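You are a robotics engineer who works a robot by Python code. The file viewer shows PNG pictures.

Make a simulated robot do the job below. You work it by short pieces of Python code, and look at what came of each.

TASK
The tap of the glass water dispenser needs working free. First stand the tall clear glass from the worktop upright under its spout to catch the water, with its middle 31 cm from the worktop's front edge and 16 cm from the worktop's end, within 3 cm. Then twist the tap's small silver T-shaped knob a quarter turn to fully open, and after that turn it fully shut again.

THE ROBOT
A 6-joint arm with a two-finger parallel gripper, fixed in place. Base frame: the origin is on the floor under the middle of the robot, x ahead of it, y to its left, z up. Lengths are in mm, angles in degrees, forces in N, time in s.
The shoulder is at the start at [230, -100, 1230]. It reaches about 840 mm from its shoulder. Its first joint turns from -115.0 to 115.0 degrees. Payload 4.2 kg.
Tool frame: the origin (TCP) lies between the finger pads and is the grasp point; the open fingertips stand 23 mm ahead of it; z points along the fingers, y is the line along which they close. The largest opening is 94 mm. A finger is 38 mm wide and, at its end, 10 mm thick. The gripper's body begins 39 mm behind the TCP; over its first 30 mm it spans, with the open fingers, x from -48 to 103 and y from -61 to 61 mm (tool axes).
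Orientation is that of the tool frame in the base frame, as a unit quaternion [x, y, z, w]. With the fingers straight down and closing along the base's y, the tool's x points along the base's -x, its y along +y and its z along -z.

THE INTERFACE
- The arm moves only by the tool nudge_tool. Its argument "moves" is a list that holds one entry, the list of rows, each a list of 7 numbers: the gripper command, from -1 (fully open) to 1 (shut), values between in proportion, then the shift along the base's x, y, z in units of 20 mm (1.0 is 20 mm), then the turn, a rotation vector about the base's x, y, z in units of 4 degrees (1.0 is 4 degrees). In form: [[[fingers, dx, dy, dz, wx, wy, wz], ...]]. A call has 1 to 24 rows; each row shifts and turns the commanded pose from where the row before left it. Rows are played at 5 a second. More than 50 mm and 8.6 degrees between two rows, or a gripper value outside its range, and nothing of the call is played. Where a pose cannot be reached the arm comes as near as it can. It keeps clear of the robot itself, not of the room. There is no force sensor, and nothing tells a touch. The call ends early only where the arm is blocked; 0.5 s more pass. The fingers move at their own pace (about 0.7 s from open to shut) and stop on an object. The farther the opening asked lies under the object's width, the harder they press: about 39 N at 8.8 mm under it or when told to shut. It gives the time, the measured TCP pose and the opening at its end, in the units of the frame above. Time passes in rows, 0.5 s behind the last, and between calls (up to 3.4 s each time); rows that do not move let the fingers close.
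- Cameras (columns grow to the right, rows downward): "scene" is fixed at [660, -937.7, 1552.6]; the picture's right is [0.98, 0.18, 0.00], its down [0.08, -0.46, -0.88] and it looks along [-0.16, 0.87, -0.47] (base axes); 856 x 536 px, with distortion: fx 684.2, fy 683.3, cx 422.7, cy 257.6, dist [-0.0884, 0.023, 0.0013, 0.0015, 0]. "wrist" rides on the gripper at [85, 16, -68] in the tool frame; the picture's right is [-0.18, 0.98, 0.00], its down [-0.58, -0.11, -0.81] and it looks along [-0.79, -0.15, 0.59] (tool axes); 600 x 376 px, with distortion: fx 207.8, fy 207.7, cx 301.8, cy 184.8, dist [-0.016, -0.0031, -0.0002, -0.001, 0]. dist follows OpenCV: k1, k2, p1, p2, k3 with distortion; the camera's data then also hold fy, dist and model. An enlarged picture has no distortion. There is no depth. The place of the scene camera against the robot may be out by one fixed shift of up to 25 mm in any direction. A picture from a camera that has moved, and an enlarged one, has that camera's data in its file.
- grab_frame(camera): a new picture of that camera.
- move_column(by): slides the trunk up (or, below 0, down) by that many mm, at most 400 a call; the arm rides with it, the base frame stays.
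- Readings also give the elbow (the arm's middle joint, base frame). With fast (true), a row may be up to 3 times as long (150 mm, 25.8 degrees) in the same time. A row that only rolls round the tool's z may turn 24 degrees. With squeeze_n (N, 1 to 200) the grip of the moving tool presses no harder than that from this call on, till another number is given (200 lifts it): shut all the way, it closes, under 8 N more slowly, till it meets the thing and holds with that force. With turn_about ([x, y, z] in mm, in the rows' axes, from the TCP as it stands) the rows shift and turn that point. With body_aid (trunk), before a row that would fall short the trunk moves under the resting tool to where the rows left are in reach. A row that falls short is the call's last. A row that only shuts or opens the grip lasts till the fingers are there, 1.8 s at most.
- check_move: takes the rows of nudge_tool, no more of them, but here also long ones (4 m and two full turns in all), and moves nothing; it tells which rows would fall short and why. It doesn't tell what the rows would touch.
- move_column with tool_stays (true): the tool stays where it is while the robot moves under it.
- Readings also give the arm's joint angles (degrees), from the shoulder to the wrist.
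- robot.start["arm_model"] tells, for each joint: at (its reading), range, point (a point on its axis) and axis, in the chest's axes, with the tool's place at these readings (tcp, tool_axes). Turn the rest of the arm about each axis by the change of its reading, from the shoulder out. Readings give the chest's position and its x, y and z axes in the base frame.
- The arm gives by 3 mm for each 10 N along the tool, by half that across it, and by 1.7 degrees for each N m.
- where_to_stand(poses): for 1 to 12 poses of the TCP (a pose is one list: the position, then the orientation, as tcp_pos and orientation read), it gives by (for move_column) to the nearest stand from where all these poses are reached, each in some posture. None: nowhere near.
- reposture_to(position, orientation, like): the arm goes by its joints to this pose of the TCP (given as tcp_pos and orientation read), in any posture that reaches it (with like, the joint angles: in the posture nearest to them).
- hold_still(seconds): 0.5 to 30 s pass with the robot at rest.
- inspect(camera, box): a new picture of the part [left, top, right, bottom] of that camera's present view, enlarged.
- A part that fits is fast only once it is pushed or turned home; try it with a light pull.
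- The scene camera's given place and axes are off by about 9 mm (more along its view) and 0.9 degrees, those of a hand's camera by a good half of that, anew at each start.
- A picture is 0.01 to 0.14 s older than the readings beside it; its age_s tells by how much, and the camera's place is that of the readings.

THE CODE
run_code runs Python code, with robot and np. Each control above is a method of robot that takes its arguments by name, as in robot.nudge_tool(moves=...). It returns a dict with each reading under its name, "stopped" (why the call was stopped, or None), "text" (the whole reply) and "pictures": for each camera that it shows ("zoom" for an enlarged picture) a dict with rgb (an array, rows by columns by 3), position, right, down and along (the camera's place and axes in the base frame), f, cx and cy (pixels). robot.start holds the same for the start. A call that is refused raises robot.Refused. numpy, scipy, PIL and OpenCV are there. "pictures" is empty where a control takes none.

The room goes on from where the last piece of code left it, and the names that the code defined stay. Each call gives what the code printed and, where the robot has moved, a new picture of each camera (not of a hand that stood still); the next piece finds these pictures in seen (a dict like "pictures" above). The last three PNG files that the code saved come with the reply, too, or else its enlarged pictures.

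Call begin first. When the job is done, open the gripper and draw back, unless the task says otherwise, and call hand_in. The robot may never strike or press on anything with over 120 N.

Request:
begin()

```text
The code runs in /workdir/runs/start0.
time: 0.0
tcp_pos: [389.3, -459.3, 1383.9]
orientation: [0.001, 1.0, 0.001, 0.0]
grip_width: 93.8
joint angles: [66.1, 7.5, 0.0, 91.0, -0.3, 81.5, -65.8]
elbow: [261.7, -176.1, 1571.7]
trunk travel left (down, up): [-825.0, 165.0]
chest position: [230.9, -1.2, 1229.5]
chest axes: [[1.0, 0.0, 0.0], [0.0, 1.0, 0.0001], [0.0, -0.0001, 1.0]]
at 0 s; pictures: scene, wrist
```

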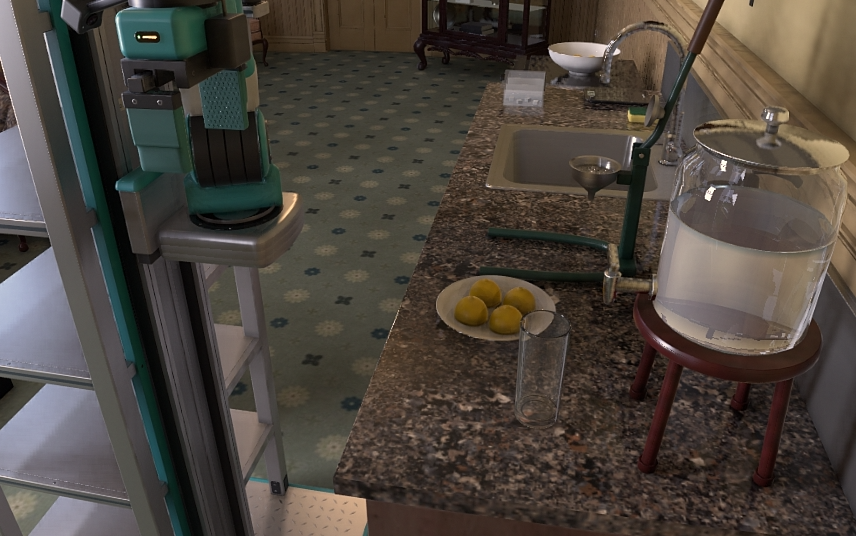

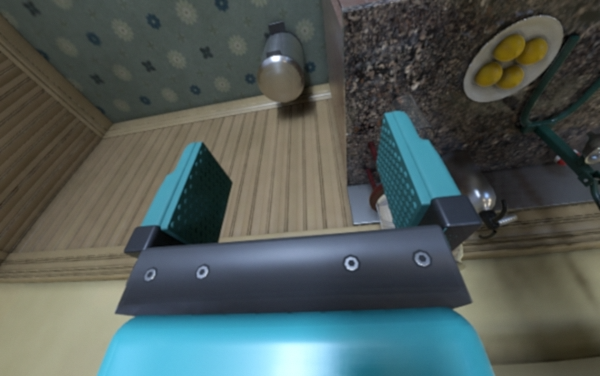

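```python
import json
for k,v in robot.start.items():
    if k!='pictures': print(k, v)
for c,p in robot.start['pictures'].items():
    print(c,{k:(v if k!='rgb' else v.shape) for k,v in p.items()})
a=robot.inspect(camera='scene',box=[570,220,690,330])
b=robot.inspect(camera='scene',box=[480,290,620,450])
print({k:(v if k!='rgb' else v.shape) for k,v in a['pictures']['zoom'].items()})
```

```text
stopped None
text time: 0.0
tcp_pos: [389.3, -459.3, 1383.9]
orientation: [0.001, 1.0, 0.001, 0.0]
grip_width: 93.8
joint angles: [66.1, 7.5, 0.0, 91.0, -0.3, 81.5, -65.8]
elbow: [261.7, -176.1, 1571.7]
trunk travel left (down, up): [-825.0, 165.0]
chest position: [230.9, -1.2, 1229.5]
chest axes: [[1.0, 0.0, 0.0], [0.0, 1.0, 0.0001], [0.0, -0.0001, 1.0]]
time 0.0
tcp_pos [389.3, -459.3, 1383.9]
orientation [0.001, 1.0, 0.001, 0.0]
grip_width 93.8
joint angles [66.1, 7.5, 0.0, 91.0, -0.3, 81.5, -65.8]
elbow [261.7, -176.1, 1571.7]
trunk travel left (down, up) [-825.0, 165.0]
chest position [230.9, -1.2, 1229.5]
chest axes [[1.0, 0.0, 0.0], [0.0, 1.0, 0.0001], [0.0, -0.0001, 1.0]]
arm_model {'at': [66.08, 7.49, 0.0, 91.02, -0.25, 81.52, -65.82], 'range': [[-112.0, 112.0], [-18.0, 155.0], [0.0, 0.0], [2.0, 147.0], [-84.0, 84.0], [-115.0, 115.0], [-172.0, 172.0]], 'point': [[0.0, -99.9, -99.9], [0.0, -99.9, 0.1], [5.5, -112.4, 104.1], [33.1, -174.6, 342.1], [129.2, -391.2, 343.6], [160.0, -459.9, 332.3], [160.1, -459.8, 262.3]], 'axis': [[0.0, -0.0001, -1.0], [0.9141, 0.4055, 0.0], [0.0, 0.0, 0.0], [0.9141, 0.4055, 0.0], [-0.06, 0.1353, -0.989], [0.9123, 0.4095, 0.0006], [0.0004, 0.0007, -1.0]], 'slides': [False, False, False, False, False, False, False], 'tcp': [160.1, -459.7, 155.3], 'tool_axes': [[-1.0, 0.0001, -0.0004], [0.0001, 1.0, 0.0007], [0.0004, 0.0007, -1.0]]}
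scene {'position': array([ 660. , -937.7, 1552.6]), 'right': array([0.9838, 0.1791, 0.    ]), 'down': array([ 0.0846, -0.4649, -0.8813]), 'along': array([-0.1579,  0.8671, -0.4725]), 'f': 684.2, 'cx': 422.7, 'cy': 257.6, 'fy': 683.3, 'dist': array([-0.0884,  0.023 ,  0.0013,  0.0015,  0.    ]), 'model': 'radial', 'age_s': 0.106, 'rgb': (536, 856, 3)}
wrist {'position': array([ 305.1, -443.6, 1454. ]), 'right': array([0.1845, 0.9828, 0.0015]), 'down': array([ 0.581 , -0.1103,  0.8064]), 'along': array([ 0.7927, -0.148 , -0.5915]), 'f': 207.8, 'cx': 301.8, 'cy': 184.8, 'fy': 207.7, 'dist': array([-0.016 , -0.0031, -0.0002, -0.001 ,  0.    ]), 'model': 'radial', 'age_s': 0.098, 'rgb': (376, 600, 3)}
{'position': array([ 660. , -937.7, 1552.6]), 'right': array([0.9838, 0.1791, 0.    ]), 'down': array([ 0.0846, -0.4649, -0.8813]), 'along': array([-0.1579,  0.8671, -0.4725]), 'f': 3289.9, 'cx': -577.8, 'cy': 184.1, 'age_s': 0.106, 'rgb': (537, 856, 3)}
at 0 s; pictures: 002_zoom.png, 003_zoom.png
```

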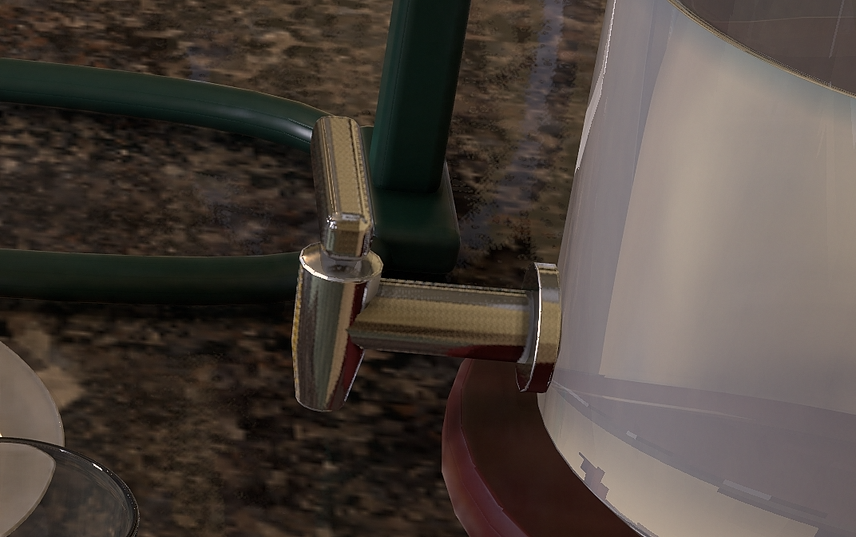

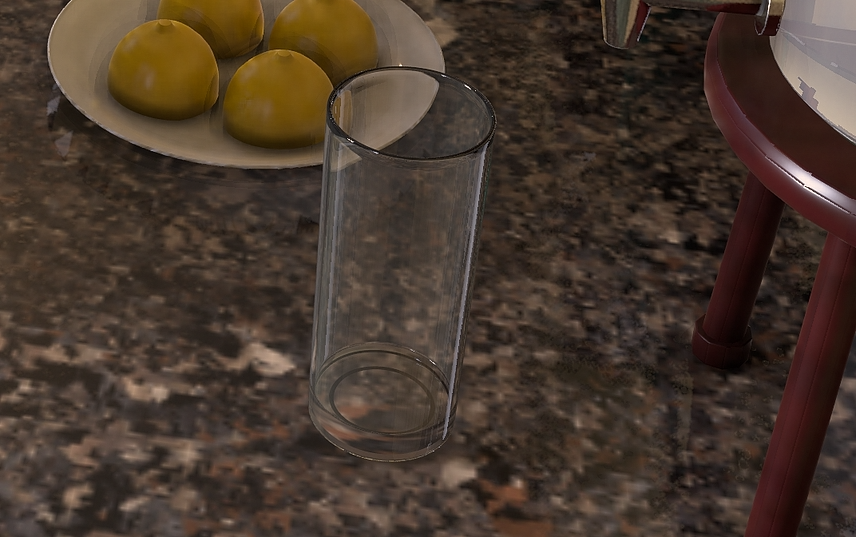

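```python
import cv2
from PIL import Image
from scipy.spatial.transform import Rotation as Rot
def ray(p,u,v):
    fx=p['f']; fy=p.get('fy',fx)
    if 'dist' in p and p['dist'] is not None:
        K=np.array([[fx,0,p['cx']],[0,fy,p['cy']],[0,0,1.]])
        x,y=cv2.undistortPoints(np.array([[[u,v]]],float),K,np.array(p['dist'],float))[0,0]
    else:
        x=(u-p['cx'])/fx; y=(v-p['cy'])/fy
    d=x*np.array(p['right'])+y*np.array(p['down'])+np.array(p['along'])
    return np.array(p['position'],float), d/np.linalg.norm(d)
def proj(p,X):
    X=np.atleast_2d(np.array(X,float))-np.array(p['position'])
    R=np.array([p['right'],p['down'],p['along']])
    Xc=X@R.T
    fx=p['f']; fy=p.get('fy',fx)
    K=np.array([[fx,0,p['cx']],[0,fy,p['cy']],[0,0,1.]])
    d=np.array(p['dist'],float) if p.get('dist') is not None else np.zeros(5)
    return cv2.projectPoints(Xc,np.zeros(3),np.zeros(3),K,d)[0][:,0,:]
def onz(p,u,v,z):
    o,d=ray(p,u,v); return o+d*(z-o[2])/d[2]
def tri(rays):
    A=np.zeros((3,3));b=np.zeros(3)
    for o,d in rays:
        M=np.eye(3)-np.outer(d,d);A+=M;b+=M@o
    X=np.linalg.solve(A,b)
    return X,[round(float(np.linalg.norm(np.cross(X-o,d))),1) for o,d in rays]
S0=robot.start['pictures']['scene'];W0=robot.start['pictures']['wrist']
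np.set_printoptions(precision=1,suppress=True)
z1=robot.inspect(camera='wrist',box=[300,0,600,188])['pictures']['zoom']
z2=robot.inspect(camera='scene',box=[310,400,526,536])['pictures']['zoom']
print(z1['f'],z1['cx'],z1['cy'])
```

```text
374.6 3.2 369.5
at 0 s; pictures: 004_zoom.png, 005_zoom.png
```

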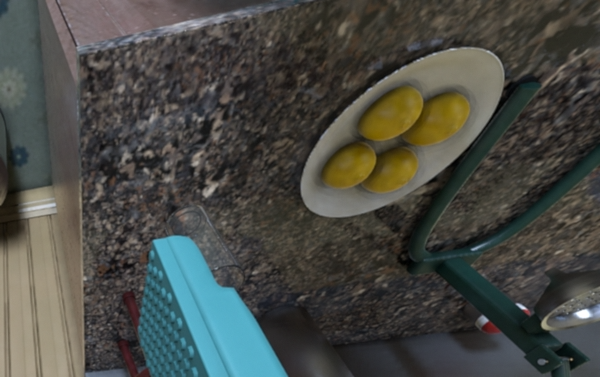

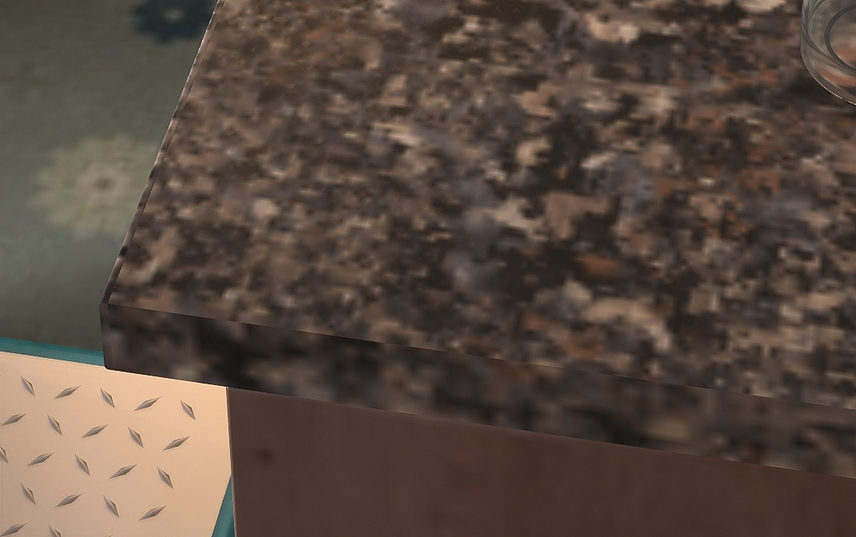

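```python
print('corner',tri([ray(z1,79,53),ray(z2,106,303)]))
for nm,w,s in [('a',(349,165),(505,317)),('b',(391,112),(471,309)),('c',(439,119),(485,292)),('d',(390,168),(519,300))]:
    print(nm,tri([ray(z1,*w),ray(S0,*s)]))
gz=b['pictures']['zoom']; tz=a['pictures']['zoom']
print('glass base',tri([ray(z1,190,222),ray(gz,384,412)]))
for z in [850,880,900,920]:
    print(z,onz(z2,106,303,z),onz(z2,856,410,z),onz(S0,487,84,z),onz(gz,384,412,z))
```

```text
corner (array([ 447. , -381.9,  938.9]), [5.5, 5.5])
a (array([621.1, -44.4, 964.6]), [9.5, 9.5])
b (array([565.6, -26.2, 961.3]), [9.9, 9.9])
c (array([583.2,  33.5, 960.4]), [8.4, 8.4])
d (array([639.2,  15.4, 959.8]), [10.6, 10.6])
glass base (array([ 682.5, -221.1,  936.6]), [3.7, 3.7])
850 [ 420.5 -296.1  850. ] [ 683.5 -296.6  850. ] [ 413.7 1915.7  850. ] [ 688.2 -115.1  850. ]
880 [ 430.7 -323.5  880. ] [ 682.5 -324.   880. ] [ 424.2 1793.9  880. ] [ 687.  -150.2  880. ]
900 [ 437.5 -341.8  900. ] [ 681.8 -342.3  900. ] [ 431.2 1712.7  900. ] [ 686.2 -173.6  900. ]
920 [ 444.3 -360.   920. ] [ 681.1 -360.5  920. ] [ 438.3 1631.4  920. ] [ 685.4 -197.   920. ]
at 0 s; pictures: none, as the robot has not moved
```

```python
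def ony(p,u,v,y):
    o,d=ray(p,u,v); return o+d*(y-o[1])/d[1]
for y in [-230,-215,-200]:
    print(y,'spout',ony(tz,320,405,y),'bodytop',ony(tz,341,262,y),'knob top',ony(tz,342,168,y),'flange',ony(tz,555,325,y))
    print('   lidknob',ony(S0,775,110,y),'jar L',ony(S0,668,205,y),'jar R',ony(S0,843,235,y),'lidL',ony(S0,694,135,y),'lidR',ony(S0,848,155,y))
    print('   glass rim',ony(gz,411,113,y),ony(gz,328,108,y),ony(gz,495,118,y),'base',ony(gz,384,412,y))
for u,v in [(647,468),(761,482),(638,396),(738,406)]:
    print('leg',onz(S0,u,v,935))
print('plate',onz(S0,495,308,950), onz(S0,555,310,955), onz(S0,495,340,955))
print('press',onz(S0,625,278,945),onz(S0,480,272,945))
```

```text
-230 spout [ 753.  -230.  1127.3] bodytop [ 752.8 -230.  1167.3] knob top [ 749.9 -230.  1192.2] flange [ 803.6 -230.  1155.3]
   lidknob [ 887.7 -230.  1368.7] jar L [ 800.2 -230.  1257.5] jar R [ 987.8 -230.  1238.7] lidL [ 813.9 -230.  1337.2] lidR [ 969.  -230.  1327.7]
   glass rim [ 682.9 -230.  1089.9] [ 652.8 -230.  1088.5] [ 713.  -230.  1091.3] base [ 684.3 -230.   948.2]
-215 spout [ 755.  -215.  1118.3] bodytop [ 754.8 -215.  1159.1] knob top [ 751.8 -215.  1184.6] flange [ 806.7 -215.  1146.9]
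   lidknob [ 892.5 -215.  1364.8] jar L [ 803.2 -215.  1251.2] jar R [ 994.7 -215.  1232.1] lidL [ 817.1 -215.  1332.7] lidR [ 975.6 -215.  1322.9]
   glass rim [ 683.4 -215.  1080.1] [ 652.6 -215.  1078.6] [ 714.2 -215.  1081.5] base [ 684.8 -215.   935.4]
-200 spout [ 756.9 -200.  1109.3] bodytop [ 756.8 -200.  1150.9] knob top [ 753.7 -200.  1177. ] flange [ 809.7 -200.  1138.4]
   lidknob [ 897.4 -200.  1360.9] jar L [ 806.2 -200.  1245. ] jar R [1001.7 -200.  1225.4] lidL [ 820.4 -200.  1328.1] lidR [ 982.1 -200.  1318.1]
   glass rim [ 683.9 -200.  1070.2] [ 652.5 -200.  1068.8] [ 715.3 -200.  1071.7] base [ 685.3 -200.   922.5]
leg [ 821.7 -292.5  935. ]
leg [ 957.  -294.7  935. ]
leg [ 822.8 -153.4  935. ]
leg [ 959.  -152.8  935. ]
plate [606.6  17.1 950. ] [703.5  20.4 955. ] [615. -81. 955.]
press [827.3 166.3 945. ] [568.8 141.6 945. ]
at 0 s; pictures: none, as the robot has not moved
```

```python
state={'r':robot.start}
def cur():
    r=state['r']; return np.array(r['tcp_pos'],float), Rot.from_quat(r['orientation'])
def rows_to(p1,R1,g,p0=None,R0=None,step=20,astep=5,n=None):
    if p0 is None: p0,R0=cur()
    dp=np.array(p1,float)-p0; rv=np.degrees((R1*R0.inv()).as_rotvec())
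    if n is None: n=int(max(1,np.ceil(np.linalg.norm(dp)/step),np.ceil(np.linalg.norm(rv)/astep)))
    return [[float(g)]+[float(v) for v in dp/n/20]+[float(v) for v in rv/n/4] for _ in range(n)]
def show(r):
    print('t',r['time'],'tcp',r['tcp_pos'],'q',r['orientation'],'w',r['grip_width'],'J',r['joint angles'],'elbow',r['elbow'],'chest',r['chest position'][2],'stopped',r['stopped'])
def play(rows,**kw):
    for i in range(0,len(rows),24):
        r=robot.nudge_tool(moves=[rows[i:i+24]],**kw); state['r']=r
        if r['stopped']: break
    show(r); return r
def go(p1,R1,g,step=20,astep=5,n=None,**kw):
    return play(rows_to(p1,R1,g,step=step,astep=astep,n=n),**kw)
def chk(p1,R1,g=-1):
    r=robot.check_move(moves=[rows_to(p1,R1,g,step=1e9,astep=1e9,n=12)]); print(r['text'])
def Rax(z,y):
    z=np.array(z,float);z/=np.linalg.norm(z);y=np.array(y,float);y-=z*(y@z);y/=np.linalg.norm(y)
    return Rot.from_matrix(np.array([np.cross(y,z),y,z]).T)
Rdown=Rax([0,0,-1],[0,1,0])
chk([560,-330,1330],Rdown)
r=go([560,-330,1330],Rdown,-1,step=25)
print(r['text'])
```

```text
every row is in reach
t 2.3 tcp [561.2, -330.6, 1331.7] q [0.001, 1.0, 0.0, 0.0] w 93.8 J [34.8, 10.0, 0.0, 97.6, 0.1, 72.4, -34.9] elbow [309.2, -157.2, 1568.3] chest 1229.6 stopped None
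time: 2.3
tcp_pos: [561.2, -330.6, 1331.7]
orientation: [0.001, 1.0, 0.0, 0.0]
grip_width: 93.8
joint angles: [34.8, 10.0, 0.0, 97.6, 0.1, 72.4, -34.9]
elbow: [309.2, -157.2, 1568.3]
joints allow a turn about the tool's z of: [200.0, -130.0]
trunk travel left (down, up): [-825.0, 165.0]
chest position: [230.9, -1.3, 1229.6]
chest axes: [[1.0, -0.0001, 0.0], [0.0001, 1.0, 0.0001], [0.0, -0.0001, 1.0]]
at 2 s; pictures: scene, wrist
```

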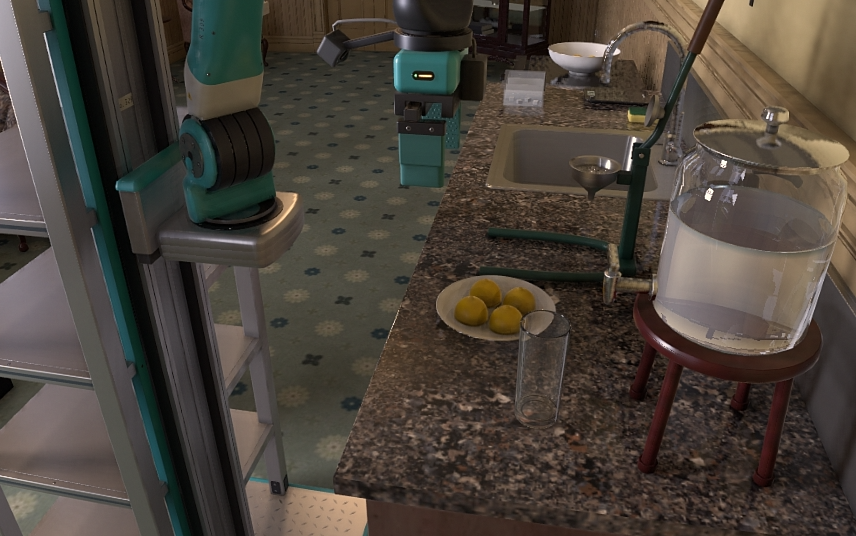

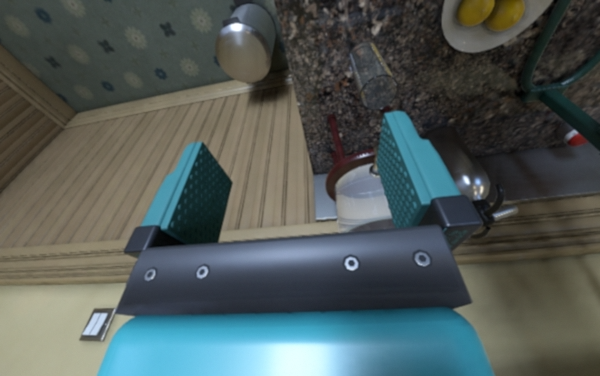

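```python
def zoom(cam,box): return robot.inspect(camera=cam,box=box)['pictures']['zoom']
W1=seen['wrist']
A1=zoom('wrist',[300,25,460,125])
A2=zoom('wrist',[250,0,450,200])
r=go([590,-215,1270],Rdown,-1,step=25)
A3=zoom('wrist',[220,40,420,190])
```

```text
t 4.0 tcp [589.9, -213.7, 1269.1] q [0.001, 1.0, 0.0, -0.001] w 93.8 J [17.5, 8.9, 0.0, 111.1, 0.1, 60.0, -17.6] elbow [316.8, -129.6, 1571.3] chest 1229.5 stopped None
at 4 s; pictures: scene, wrist, 009_zoom.png, 010_zoom.png, 012_zoom.png
```

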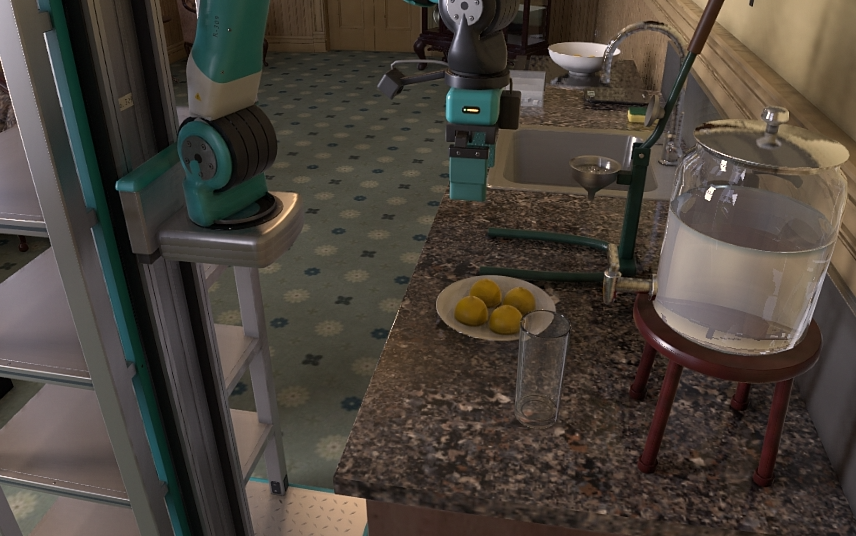

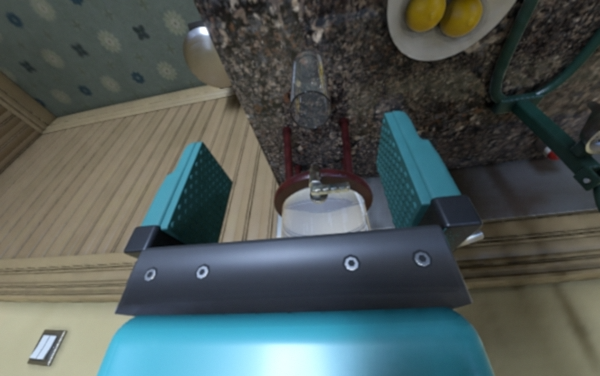

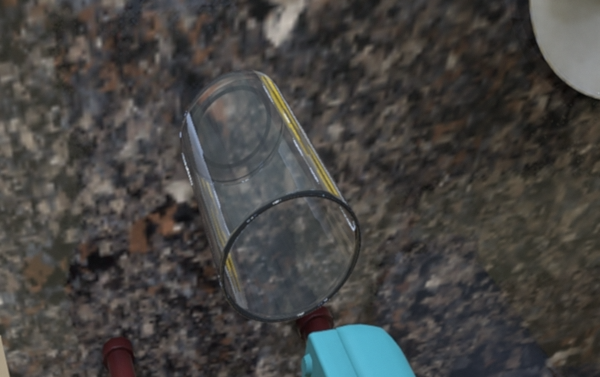

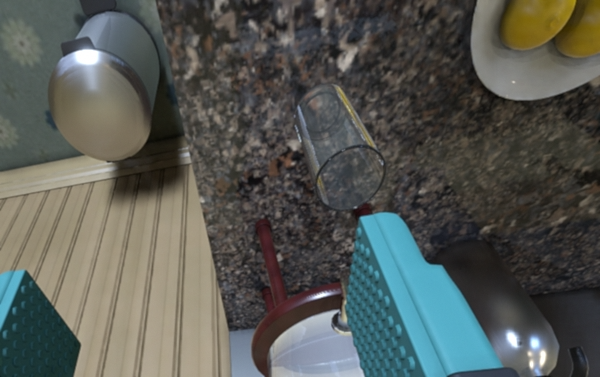

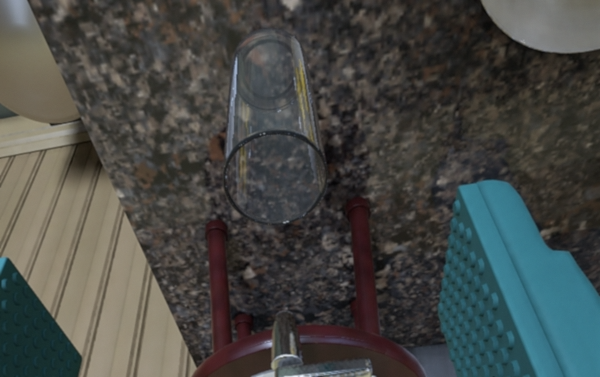

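```python
W2=seen['wrist']
B1=zoom('wrist',[280,155,380,218])
r=go([660,-215,1265],Rdown,-1,step=25)
B2=zoom('wrist',[275,115,385,190])
B2g=zoom('wrist',[230,0,390,100])
```

```text
t 5.1 tcp [660.2, -216.8, 1265.1] q [0.001, 1.0, 0.001, -0.001] w 93.8 J [15.0, 19.6, 0.0, 96.8, -0.1, 63.7, -15.0] elbow [378.0, -138.8, 1548.3] chest 1229.6 stopped None
at 5 s; pictures: scene, wrist, 014_zoom.png, 016_zoom.png, 017_zoom.png
```

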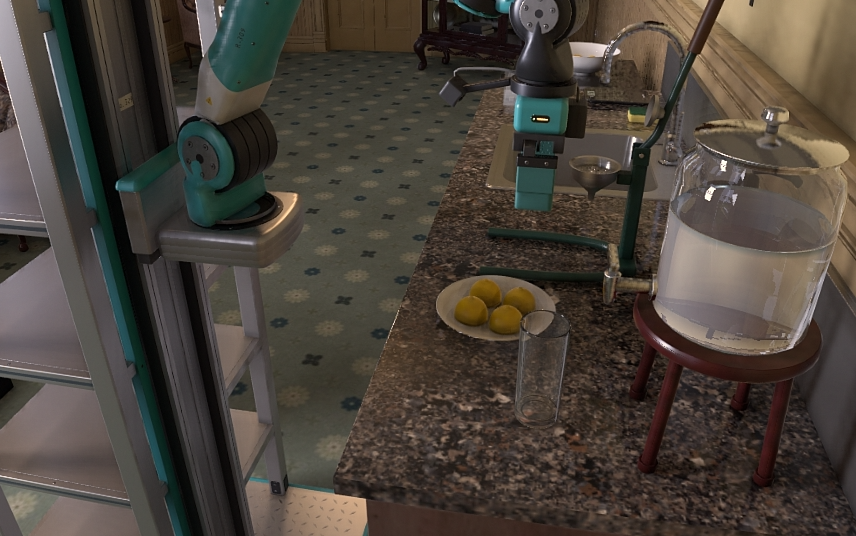

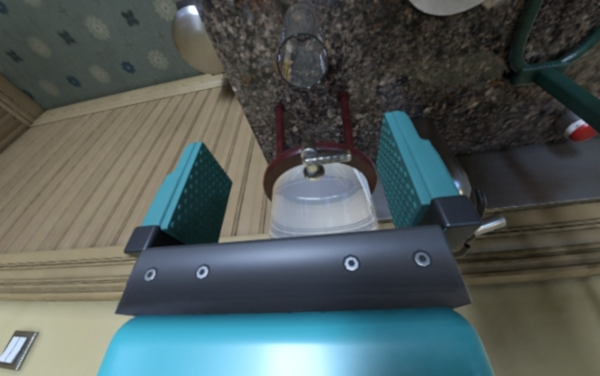

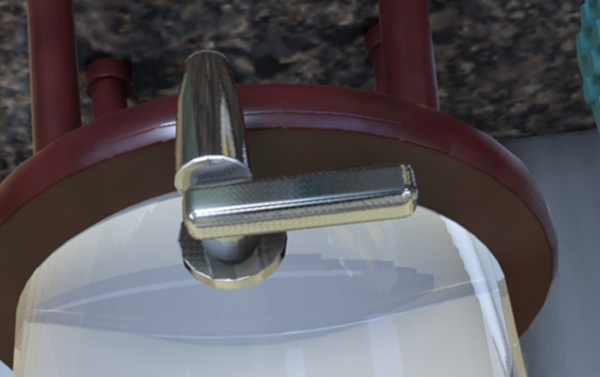

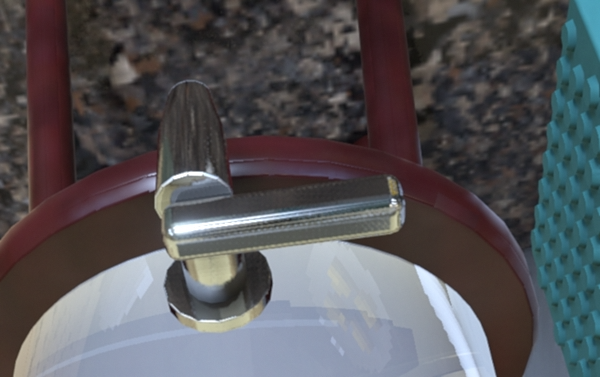

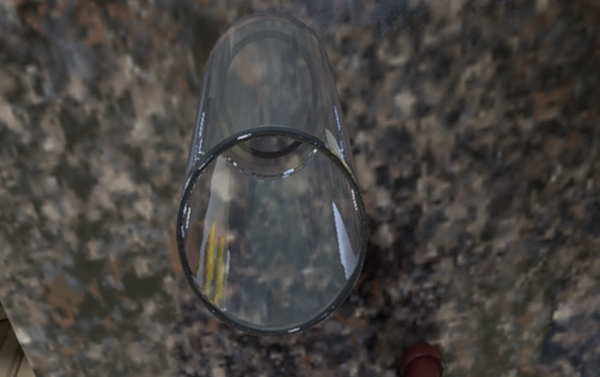

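```python
views=[]
def cambox(p,X,half):
    u,v=proj(p,X)[0]; return [int(max(0,u-half*1.6)),int(max(0,v-half)),int(min(600,u+half*1.6)),int(min(376,v+half))]
def snap(tag,targets=[]):
    full=robot.grab_frame(camera='wrist')['pictures']['wrist']
    d={'tag':tag,'p':cur()[0],'R':cur()[1],'full':full,'z':[]}
    for X,h in targets: d['z'].append(zoom('wrist',cambox(full,X,h)))
    views.append(d); return d
def Rz(a): return Rot.from_euler('z',a,degrees=True)
tap=np.array([754,-215,1165.]); gl=np.array([683,-218,1030.])
d=snap('y0',[(tap,38),(gl,50)])
r=go([685,-295,1255],Rz(50)*Rdown,-1,step=25,astep=7); robot.hold_still(seconds=0.5)
d1=snap('y50',[(tap,38)])
r=go([660,-215,1265],Rdown,-1,step=25,astep=7)
r=go([685,-140,1255],Rz(-45)*Rdown,-1,step=25,astep=7); robot.hold_still(seconds=0.5)
d2=snap('y-45',[(tap,38)])
Image.fromarray(d1['full']['rgb']).save('a.png');Image.fromarray(d1['z'][0]['rgb']).save('b.png');Image.fromarray(d2['z'][0]['rgb']).save('c.png')
```

```text
t 7.1 tcp [685.6, -293.9, 1255.1] q [-0.427, 0.904, -0.001, 0.001] w 93.8 J [23.1, 27.8, 0.0, 85.9, 0.1, 66.1, -73.6] elbow [409.6, -174.2, 1521.8] chest 1229.5 stopped None
t 9.6 tcp [659.8, -215.3, 1264.1] q [0.002, 1.0, 0.001, 0.002] w 93.8 J [15.1, 19.3, 0.0, 97.3, -0.3, 63.2, -14.6] elbow [375.9, -140.4, 1546.9] chest 1229.5 stopped None
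t 11.6 tcp [685.2, -140.5, 1255.1] q [0.384, 0.923, -0.001, -0.001] w 93.8 J [4.9, 21.9, 0.0, 95.3, 0.3, 63.0, 39.9] elbow [396.3, -117.4, 1538.6] chest 1229.5 stopped None
at 12 s; pictures: scene, wrist, a.png, b.png, c.png
```

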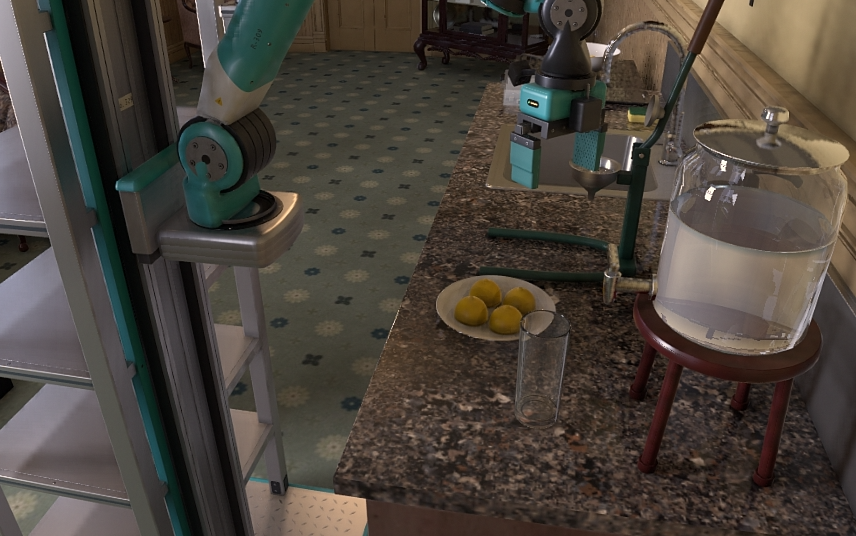

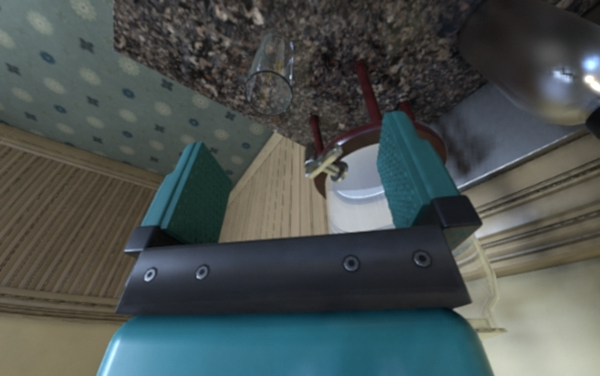

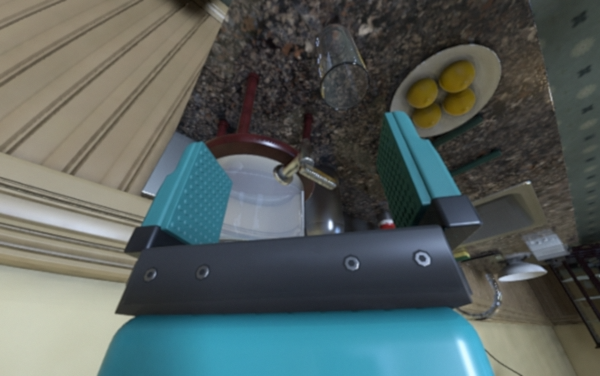

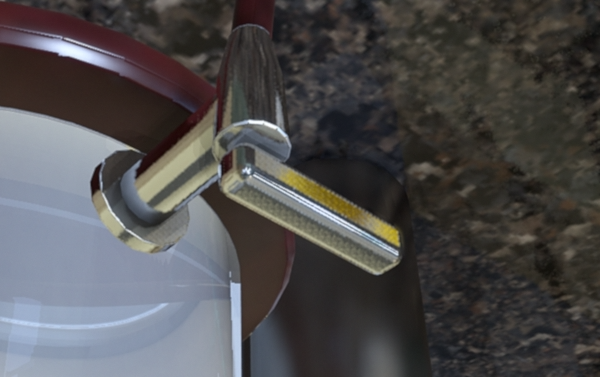

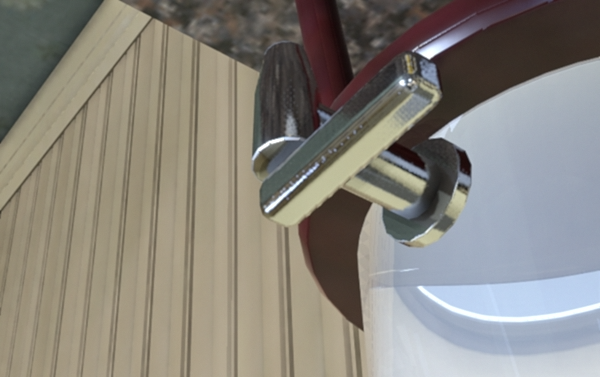

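```python
from scipy.optimize import least_squares
C1=zoom('wrist',[100,0,300,125]); C2=zoom('wrist',[250,0,450,125])
SZ=zoom('scene',[330,290,730,536])
X0,X1,Y0,Y1=440,1050,-400,150
gx,gy=np.meshgrid(np.arange(X0,X1,1.),np.arange(Y0,Y1,1.))
def rect(p,z):
    P=np.c_[gx.ravel(),gy.ravel(),np.full(gx.size,z)]
    Xc=(P-p['position'])@np.array([p['right'],p['down'],p['along']]).T
    x=Xc[:,0]/Xc[:,2];y=Xc[:,1]/Xc[:,2]
    ok=(Xc[:,2]>10)&(x*x+y*y<3.2)
    if p.get('dist') is not None:
        k1,k2,p1,p2,k3=p['dist'];r2=x*x+y*y;s=1+k1*r2+k2*r2*r2
        x,y=x*s+2*p1*x*y+p2*(r2+2*x*x),y*s+p1*(r2+2*y*y)+2*p2*x*y
    u=(x*p['f']+p['cx']);v=(y*p.get('fy',p['f'])+p['cy']);u[~ok]=-10
    im=cv2.remap(p['rgb'],u.reshape(gx.shape).astype('f4'),v.reshape(gx.shape).astype('f4'),cv2.INTER_CUBIC)
    return im
pics={'z1':z1,'A1':A1,'A2':A2,'A3':A3,'W2':W2,'y0':views[0]['full'],'y0g':views[0]['z'][1],'y50':d1['full'],'C1':C1,'C2':C2,'SZ':SZ}
RI={k:rect(p,935.) for k,p in pics.items()}
ks=['A2','W2','y50','C1','C2','SZ']
M=np.vstack([np.hstack([RI[k] for k in ks[:3]]),np.hstack([RI[k] for k in ks[3:]])])
Image.fromarray(np.clip(M*1.6,0,255).astype('u1')).save('rect.png')
```

```text
at 12 s; pictures: rect.png
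```

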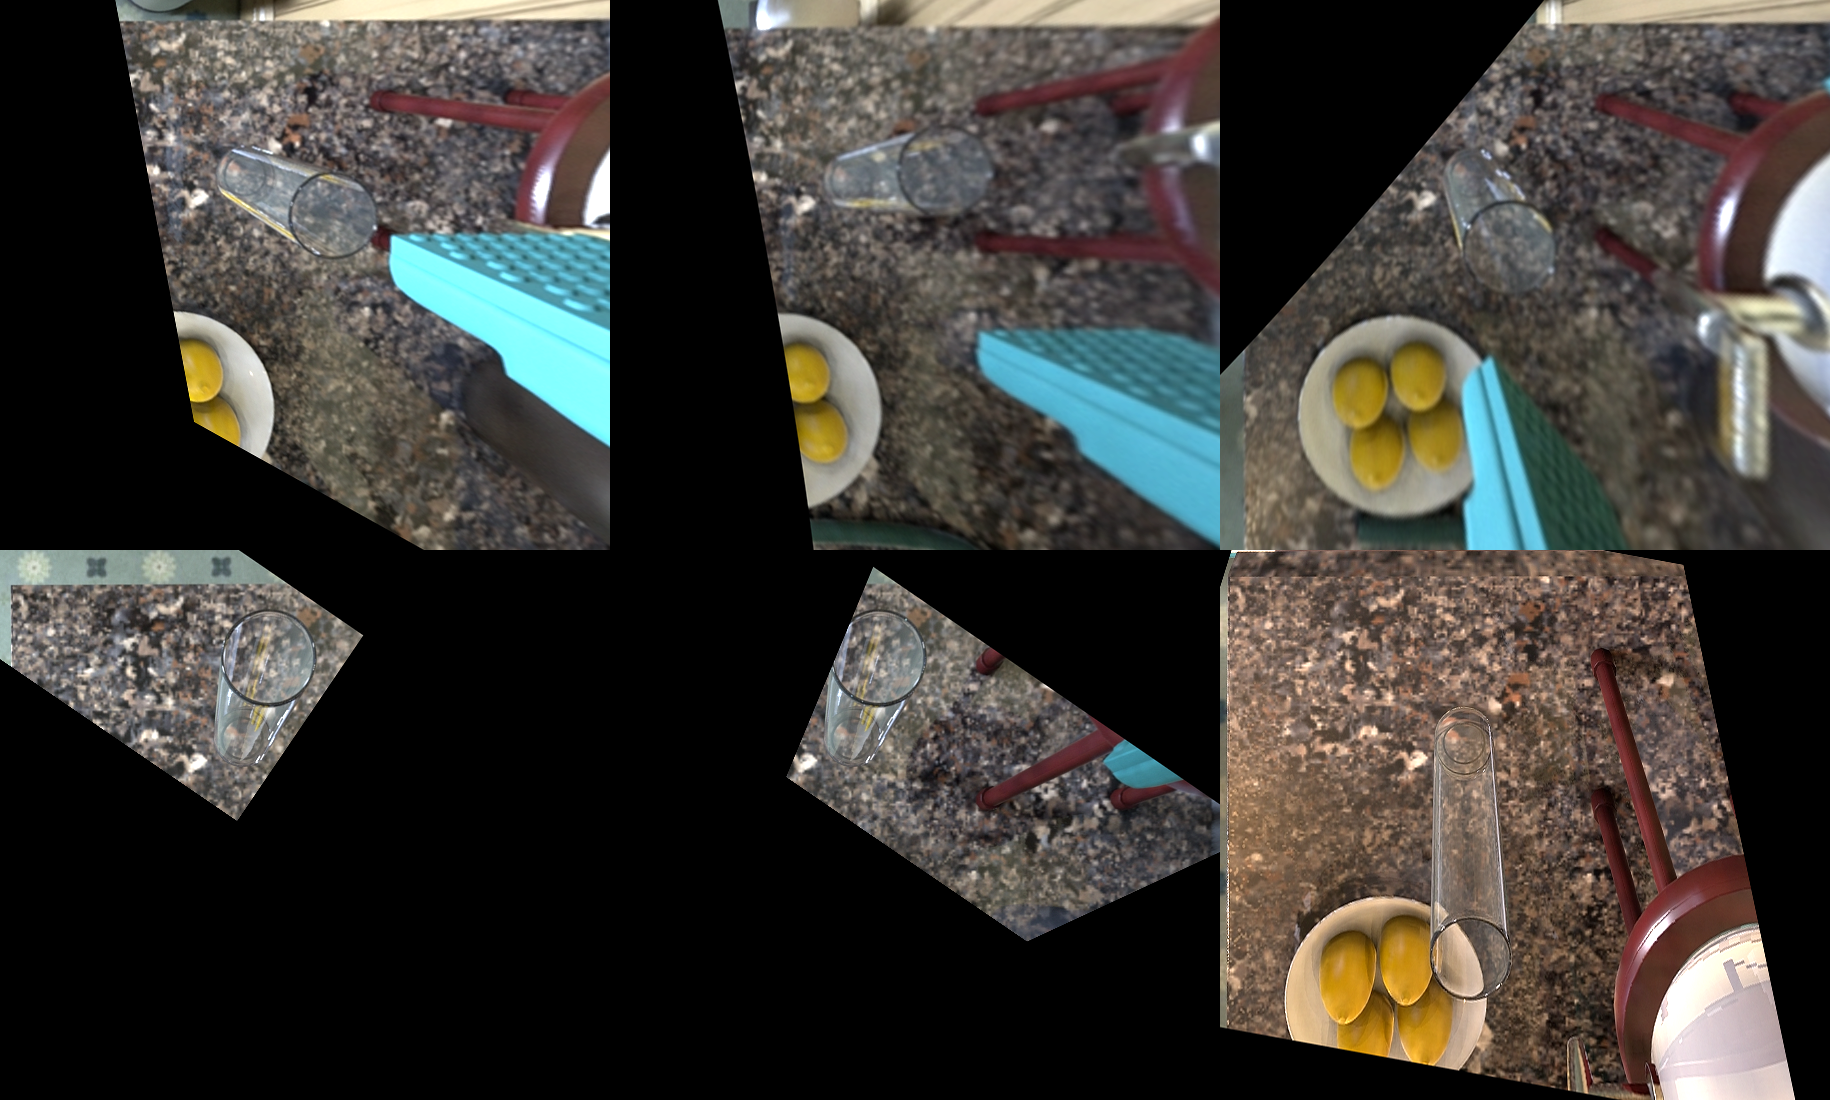

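```python
def bp(im):
    g=cv2.cvtColor(im,cv2.COLOR_RGB2GRAY).astype('f4'); g=np.log(g+8)
    return cv2.GaussianBlur(g,(0,0),1.6)-cv2.GaussianBlur(g,(0,0),9)
def matches(RI,pics,z,h=20,s=30,thr=0.72):
    G={k:bp(v) for k,v in RI.items()}
    V={k:cv2.erode((v.sum(2)>0).astype('u1'),np.ones((2*h+9,2*h+9),'u1')) for k,v in RI.items()}
    out=[];ks=list(RI)
    for ii,i in enumerate(ks):
        for j in ks[ii+1:]:
            if np.linalg.norm(pics[i]['position']-pics[j]['position'])<3: continue
            Gj=np.pad(G[j],s)
            for yy in range(50,G[i].shape[0]-h-1,28):
                for xx in range(35,G[i].shape[1]-h-1,28):
                    if not(V[i][yy,xx] and V[j][yy,xx]): continue
                    T=G[i][yy-h:yy+h+1,xx-h:xx+h+1]
                    pr=RI[i][yy-h:yy+h+1,xx-h:xx+h+1].astype(float)
                    if (np.ptp(pr,axis=2)/(pr.max(2)+5)>0.5).mean()>0.05 or T.std()<0.07: continue
                    c=cv2.matchTemplate(Gj[yy-h:yy+h+1+2*s,xx-h:xx+h+1+2*s],T,cv2.TM_CCOEFF_NORMED)
                    _,m,_,(a_,b_)=cv2.minMaxLoc(c)
                    if m<thr or min(a_,b_)==0 or max(a_,b_)==2*s: continue
                    dx=0.5*(c[b_,a_-1]-c[b_,a_+1])/(c[b_,a_-1]-2*m+c[b_,a_+1]);dy=0.5*(c[b_-1,a_]-c[b_+1,a_])/(c[b_-1,a_]-2*m+c[b_+1,a_])
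                    out.append((i,j,np.array([X0+xx,Y0+yy,z]),np.array([X0+xx+a_-s+dx,Y0+yy+b_-s+dy,z])))
    return out
MT=matches(RI,pics,935.)
from collections import Counter
print(len(MT),Counter((m[0],m[1]) for m in MT))
def Rc(p): return np.array([p['right'],p['down'],p['along']]).T
def corr(p,c):
    q=dict(p);R=Rc(p);q['position']=p['position']+R@c[:3];R2=R@Rot.from_rotvec(np.radians(c[3:6])).as_matrix()
    q['right'],q['down'],q['along']=R2.T;return q
def fit(MT,pics,scene_keys=('SZ',)):
    poses=[];pid={}
    for k,p in pics.items():
        if k in scene_keys: continue
        for n,pp in enumerate(poses):
            if np.linalg.norm(pp-p['position'])<3: pid[k]=n;break
        else: pid[k]=len(poses);poses.append(p['position'])
    ks=list(pics);I=np.array([ks.index(m[0]) for m in MT]);J=np.array([ks.index(m[1]) for m in MT])
    Di=np.array([Rc(pics[m[0]]).T@(m[2]-pics[m[0]]['position']) for m in MT]);Dj=np.array([Rc(pics[m[1]]).T@(m[3]-pics[m[1]]['position']) for m in MT])
    def res(x):
        Q=[corr(pics[k],x[6:12] if k in scene_keys else x[:6]+x[13+6*pid[k]:19+6*pid[k]]) for k in ks]
        O=np.array([q['position'] for q in Q]);RR=np.array([Rc(q) for q in Q])
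        def hit(I,D):
            d=np.einsum('nij,nj->ni',RR[I],D);return O[I]+d*((x[12]-O[I,2])/d[:,2])[:,None]
        e=(hit(I,Di)-hit(J,Dj))[:,:2].ravel()/1.5
        e=np.sign(e)*np.sqrt(np.log1p(e*e))
        return np.r_[e,x[:3]/3,x[3:6]/.4,x[6:9]/12,x[9:12]/.7,(x[13:].reshape(-1,6)/np.array([.7,.7,.7,.15,.15,.15])).ravel()]
    x0=np.zeros(13+6*len(poses));x0[12]=935
    s=least_squares(res,x0);cov=np.linalg.inv(s.jac.T@s.jac)
    with np.printoptions(precision=2):
        print('hand',s.x[:6],np.sqrt(np.diag(cov))[:6]);print('scene',s.x[6:12],np.sqrt(np.diag(cov))[6:12]);print('z',s.x[12],np.sqrt(cov[12,12]));print(s.x[13:].reshape(-1,6));print('med',np.median(abs(s.fun[:2*len(MT)]))*1.5)
    return s.x
xf=fit(MT,pics)
```

```text
2137 Counter({('z1', 'A2'): 123, ('W2', 'y0'): 113, ('z1', 'SZ'): 105, ('z1', 'W2'): 104, ('A2', 'W2'): 101, ('A2', 'y50'): 94, ('A2', 'y0'): 93, ('z1', 'y50'): 92, ('z1', 'y0'): 78, ('W2', 'y50'): 78, ('y0', 'y50'): 78, ('A3', 'y0'): 74, ('A2', 'SZ'): 70, ('W2', 'SZ'): 69, ('A2', 'A3'): 61, ('y50', 'SZ'): 58, ('y0', 'SZ'): 56, ('z1', 'A3'): 47, ('A3', 'y50'): 47, ('A3', 'SZ'): 47, ('z1', 'A1'): 41, ('A1', 'y0'): 33, ('A1', 'SZ'): 33, ('A1', 'W2'): 32, ('y0', 'C2'): 30, ('z1', 'C1'): 28, ('A1', 'y50'): 28, ('W2', 'C2'): 28, ('C1', 'SZ'): 28, ('A1', 'A3'): 27, ('A3', 'C2'): 26, ('y50', 'C2'): 24, ('C2', 'SZ'): 20, ('A3', 'y0g'): 18, ('W2', 'y0g'): 18, ('y0g', 'SZ'): 17, ('A2', 'C1'): 15, ('W2', 'C1'): 15, ('A2', 'C2'): 12, ('A1', 'C2'): 10, ('A2', 'y0g'): 10, ('y0g', 'y50'): 10, ('y0g', 'C2'): 10, ('A1', 'y0g'): 9, ('z1', 'y0g'): 8, ('A3', 'C1'): 5, ('A1', 'C1'): 4, ('y0', 'C1'): 4, ('y0g', 'C1'): 3, ('y50', 'C1'): 2, ('z1', 'C2'): 1})
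hand [3.04 0.38 0.64 0.42 0.5  0.14] [0.94 2.4  1.87 0.08 0.13 0.11]
scene [ 6.03  2.65 -7.92 -0.65 -0.25  0.03] [2.23 2.78 2.37 0.05 0.14 0.07]
z 914.4018425644701 3.081410943644762
[[ 0.38 -0.29  0.54  0.07 -0.02 -0.03]
 [ 0.22 -0.01 -0.78  0.18 -0.04  0.01]
 [-0.67  0.82  0.06  0.04  0.05  0.02]
 [ 0.17 -0.4   0.46 -0.16  0.03  0.08]
 [ 0.13  0.17 -0.38 -0.06  0.05 -0.02]
 [-0.08 -0.26  0.13 -0.02  0.   -0.05]]
med 0.25149655268173193
at 12 s; pictures: none, as the robot has not moved
```

```python
HC=xf[:6].copy();SC=xf[6:12].copy();ZT=xf[12]
def cw(p): return corr(p,HC)
def cs(p): return corr(p,SC)
print('corner',onz(cs(z2),106,303,ZT),onz(cw(z1),79,53,ZT),'end',onz(cs(z2),856,410,ZT),'front',onz(cs(z2),218,0,ZT),onz(cs(S0),487,84,ZT))
def fitcircle(obs,c0,r0,fixz=None):
    def res(x):
        z=x[2] if fixz is None else fixz
        return np.array([np.linalg.norm(onz(p,u,v,z)[:2]-x[:2])-x[3] for p,pts in obs for u,v in pts]+([0 if fixz is None else x[2]-fixz]))
    s=least_squares(res,np.r_[c0,r0]);return s.x,s.fun
rim=[(cw(A1),[(220,272),(290,195),(360,240),(275,321),(322,192),(240,313)]),
     (cw(A3),[(223,178),(275,131),(327,172),(277,223)]),
     (cw(B2g),[(177,228),(270,126),(368,225),(272,335)]),
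     (cs(gz),[(327,108),(400,66),(496,118),(420,160)])]
print('rim',fitcircle(rim,[683,-215,1070],30))
print('base',fitcircle([(cs(gz),[(309,405),(384,461),(458,412),(330,443),(440,445)])],[683,-200,ZT],28,fixz=ZT+1))
T1=d1['z'][0];T2=d2['z'][0]
print('spout',tri([ray(cs(tz),320,400),ray(cw(B1),205,62),ray(cw(B2),191,92),ray(cw(T1),251,37),ray(cw(T2),284,54)]))
body=[(cs(tz),[(299,260),(383,265),(341,283)]),(cw(B1),[(175,183),(212,155),(251,177)]),(cw(B2),[(155,200),(193,171),(232,195)]),(cw(T1),[(213,148),(252,120),(291,148)]),(cw(T2),[(251,165),(285,137)])]
print('body top',fitcircle(body,[754,-215,1150],9))
print('bar far end top',tri([ray(cs(tz),336,120),ray(cw(B1),412,200),ray(cw(B2),400,215),ray(cw(T1),387,260),ray(cw(T2),425,88)]))
print('bar near end top',tri([ray(cs(tz),347,218),ray(cw(B1),192,226),ray(cw(B2),172,243),ray(cw(T1),236,186),ray(cw(T2),277,216)]))
```

```text
corner [ 449.2 -374.8  914.4] [ 446.5 -374.4  914.4] end [ 686.2 -374.6  914.4] front [ 446.9 -227.8  914.4] [ 444.1 1528.2  914.4]
rim (array([ 688. , -213.3, 1064. ,   31.7]), array([ 0.7, -1.2, -1.2,  1.3, -1. ,  1.3, -0.8,  0.8,  0.3, -1.7, -0.1,
        1.9,  0.5, -1. , -0.2,  0.2,  0.6, -0.4,  0. ]))
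base (array([ 688.8, -212.8,  915.4,   30.5]), array([-0.6,  0.2,  0.7,  0.7, -1. ,  0. ]))
spout (array([ 759.7, -218.7, 1107.2]), [0.9, 0.1, 1.0, 0.4, 0.6])
body top (array([ 760.1, -218.8, 1147.6,    9.9]), array([-0.2,  0.6,  0. , -0.3,  0.6,  0.2,  0. ,  0.6, -0.3, -0.3,  0. ,
        0.2,  0. , -1.1,  0. ]))
bar far end top (array([ 759.9, -170.4, 1161.3]), [0.7, 0.7, 0.4, 1.1, 1.0])
bar near end top (array([ 759.3, -224.1, 1162.5]), [0.6, 0.7, 1.0, 0.9, 0.2])
at 12 s; pictures: none, as the robot has not moved
```

```python
ST=zoom('scene',[590,230,856,420])
def draw(p,curves,name,scale=1):
    im=np.ascontiguousarray(np.clip(p['rgb'].astype(float)*1.3,0,255).astype('u1'))
    if scale!=1: im=cv2.resize(im,None,fx=scale,fy=scale,interpolation=cv2.INTER_CUBIC)
    for pts,col in curves:
        uv=(proj(p,pts)+0.5)*scale-0.5
        cv2.polylines(im,[np.round(uv*16).astype('i4')],False,col,1,cv2.LINE_AA,4)
    if name: Image.fromarray(im).save(name)
    return im
def circ(c,r):
    t=np.linspace(0,2*np.pi,73);return np.c_[c[0]+r*np.cos(t),c[1]+r*np.sin(t),np.full(73,c[2])]
draw(cs(ST),[(circ([760,-219,1064],31.5),(0,255,0)),(circ([897,-219,1100],112),(255,255,0)),(circ([897,-219,1085],112),(0,255,255))],'st.png')
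def Rp(pitch,az=0):
    a=np.radians(pitch);return Rz(az)*Rax([np.cos(a),0,-np.sin(a)],[0,1,0])
chk([590,-213,1200],Rp(45))
print(robot.where_to_stand(poses=[list(map(float,np.r_[p,Rp(20).as_quat()])) for p in ([595,-213,1150],[595,-213,1044],[688,-213,1044],[760,-219,1054])])['text'])
chk([595,-213,1100],Rp(20))
```

```text
every row is in reach
by: -300.0
would fall short: row 10, 11, 12 (row 10: joint 3 at its end (1 is at the shoulder); short by 16.0 mm and 6.0 degrees; the last pose is in reach with the trunk moved by 100.0 mm; with body_aid the robot looks for a place from which the rows are in reach)
at 12 s; pictures: scene, wrist, st.png
```

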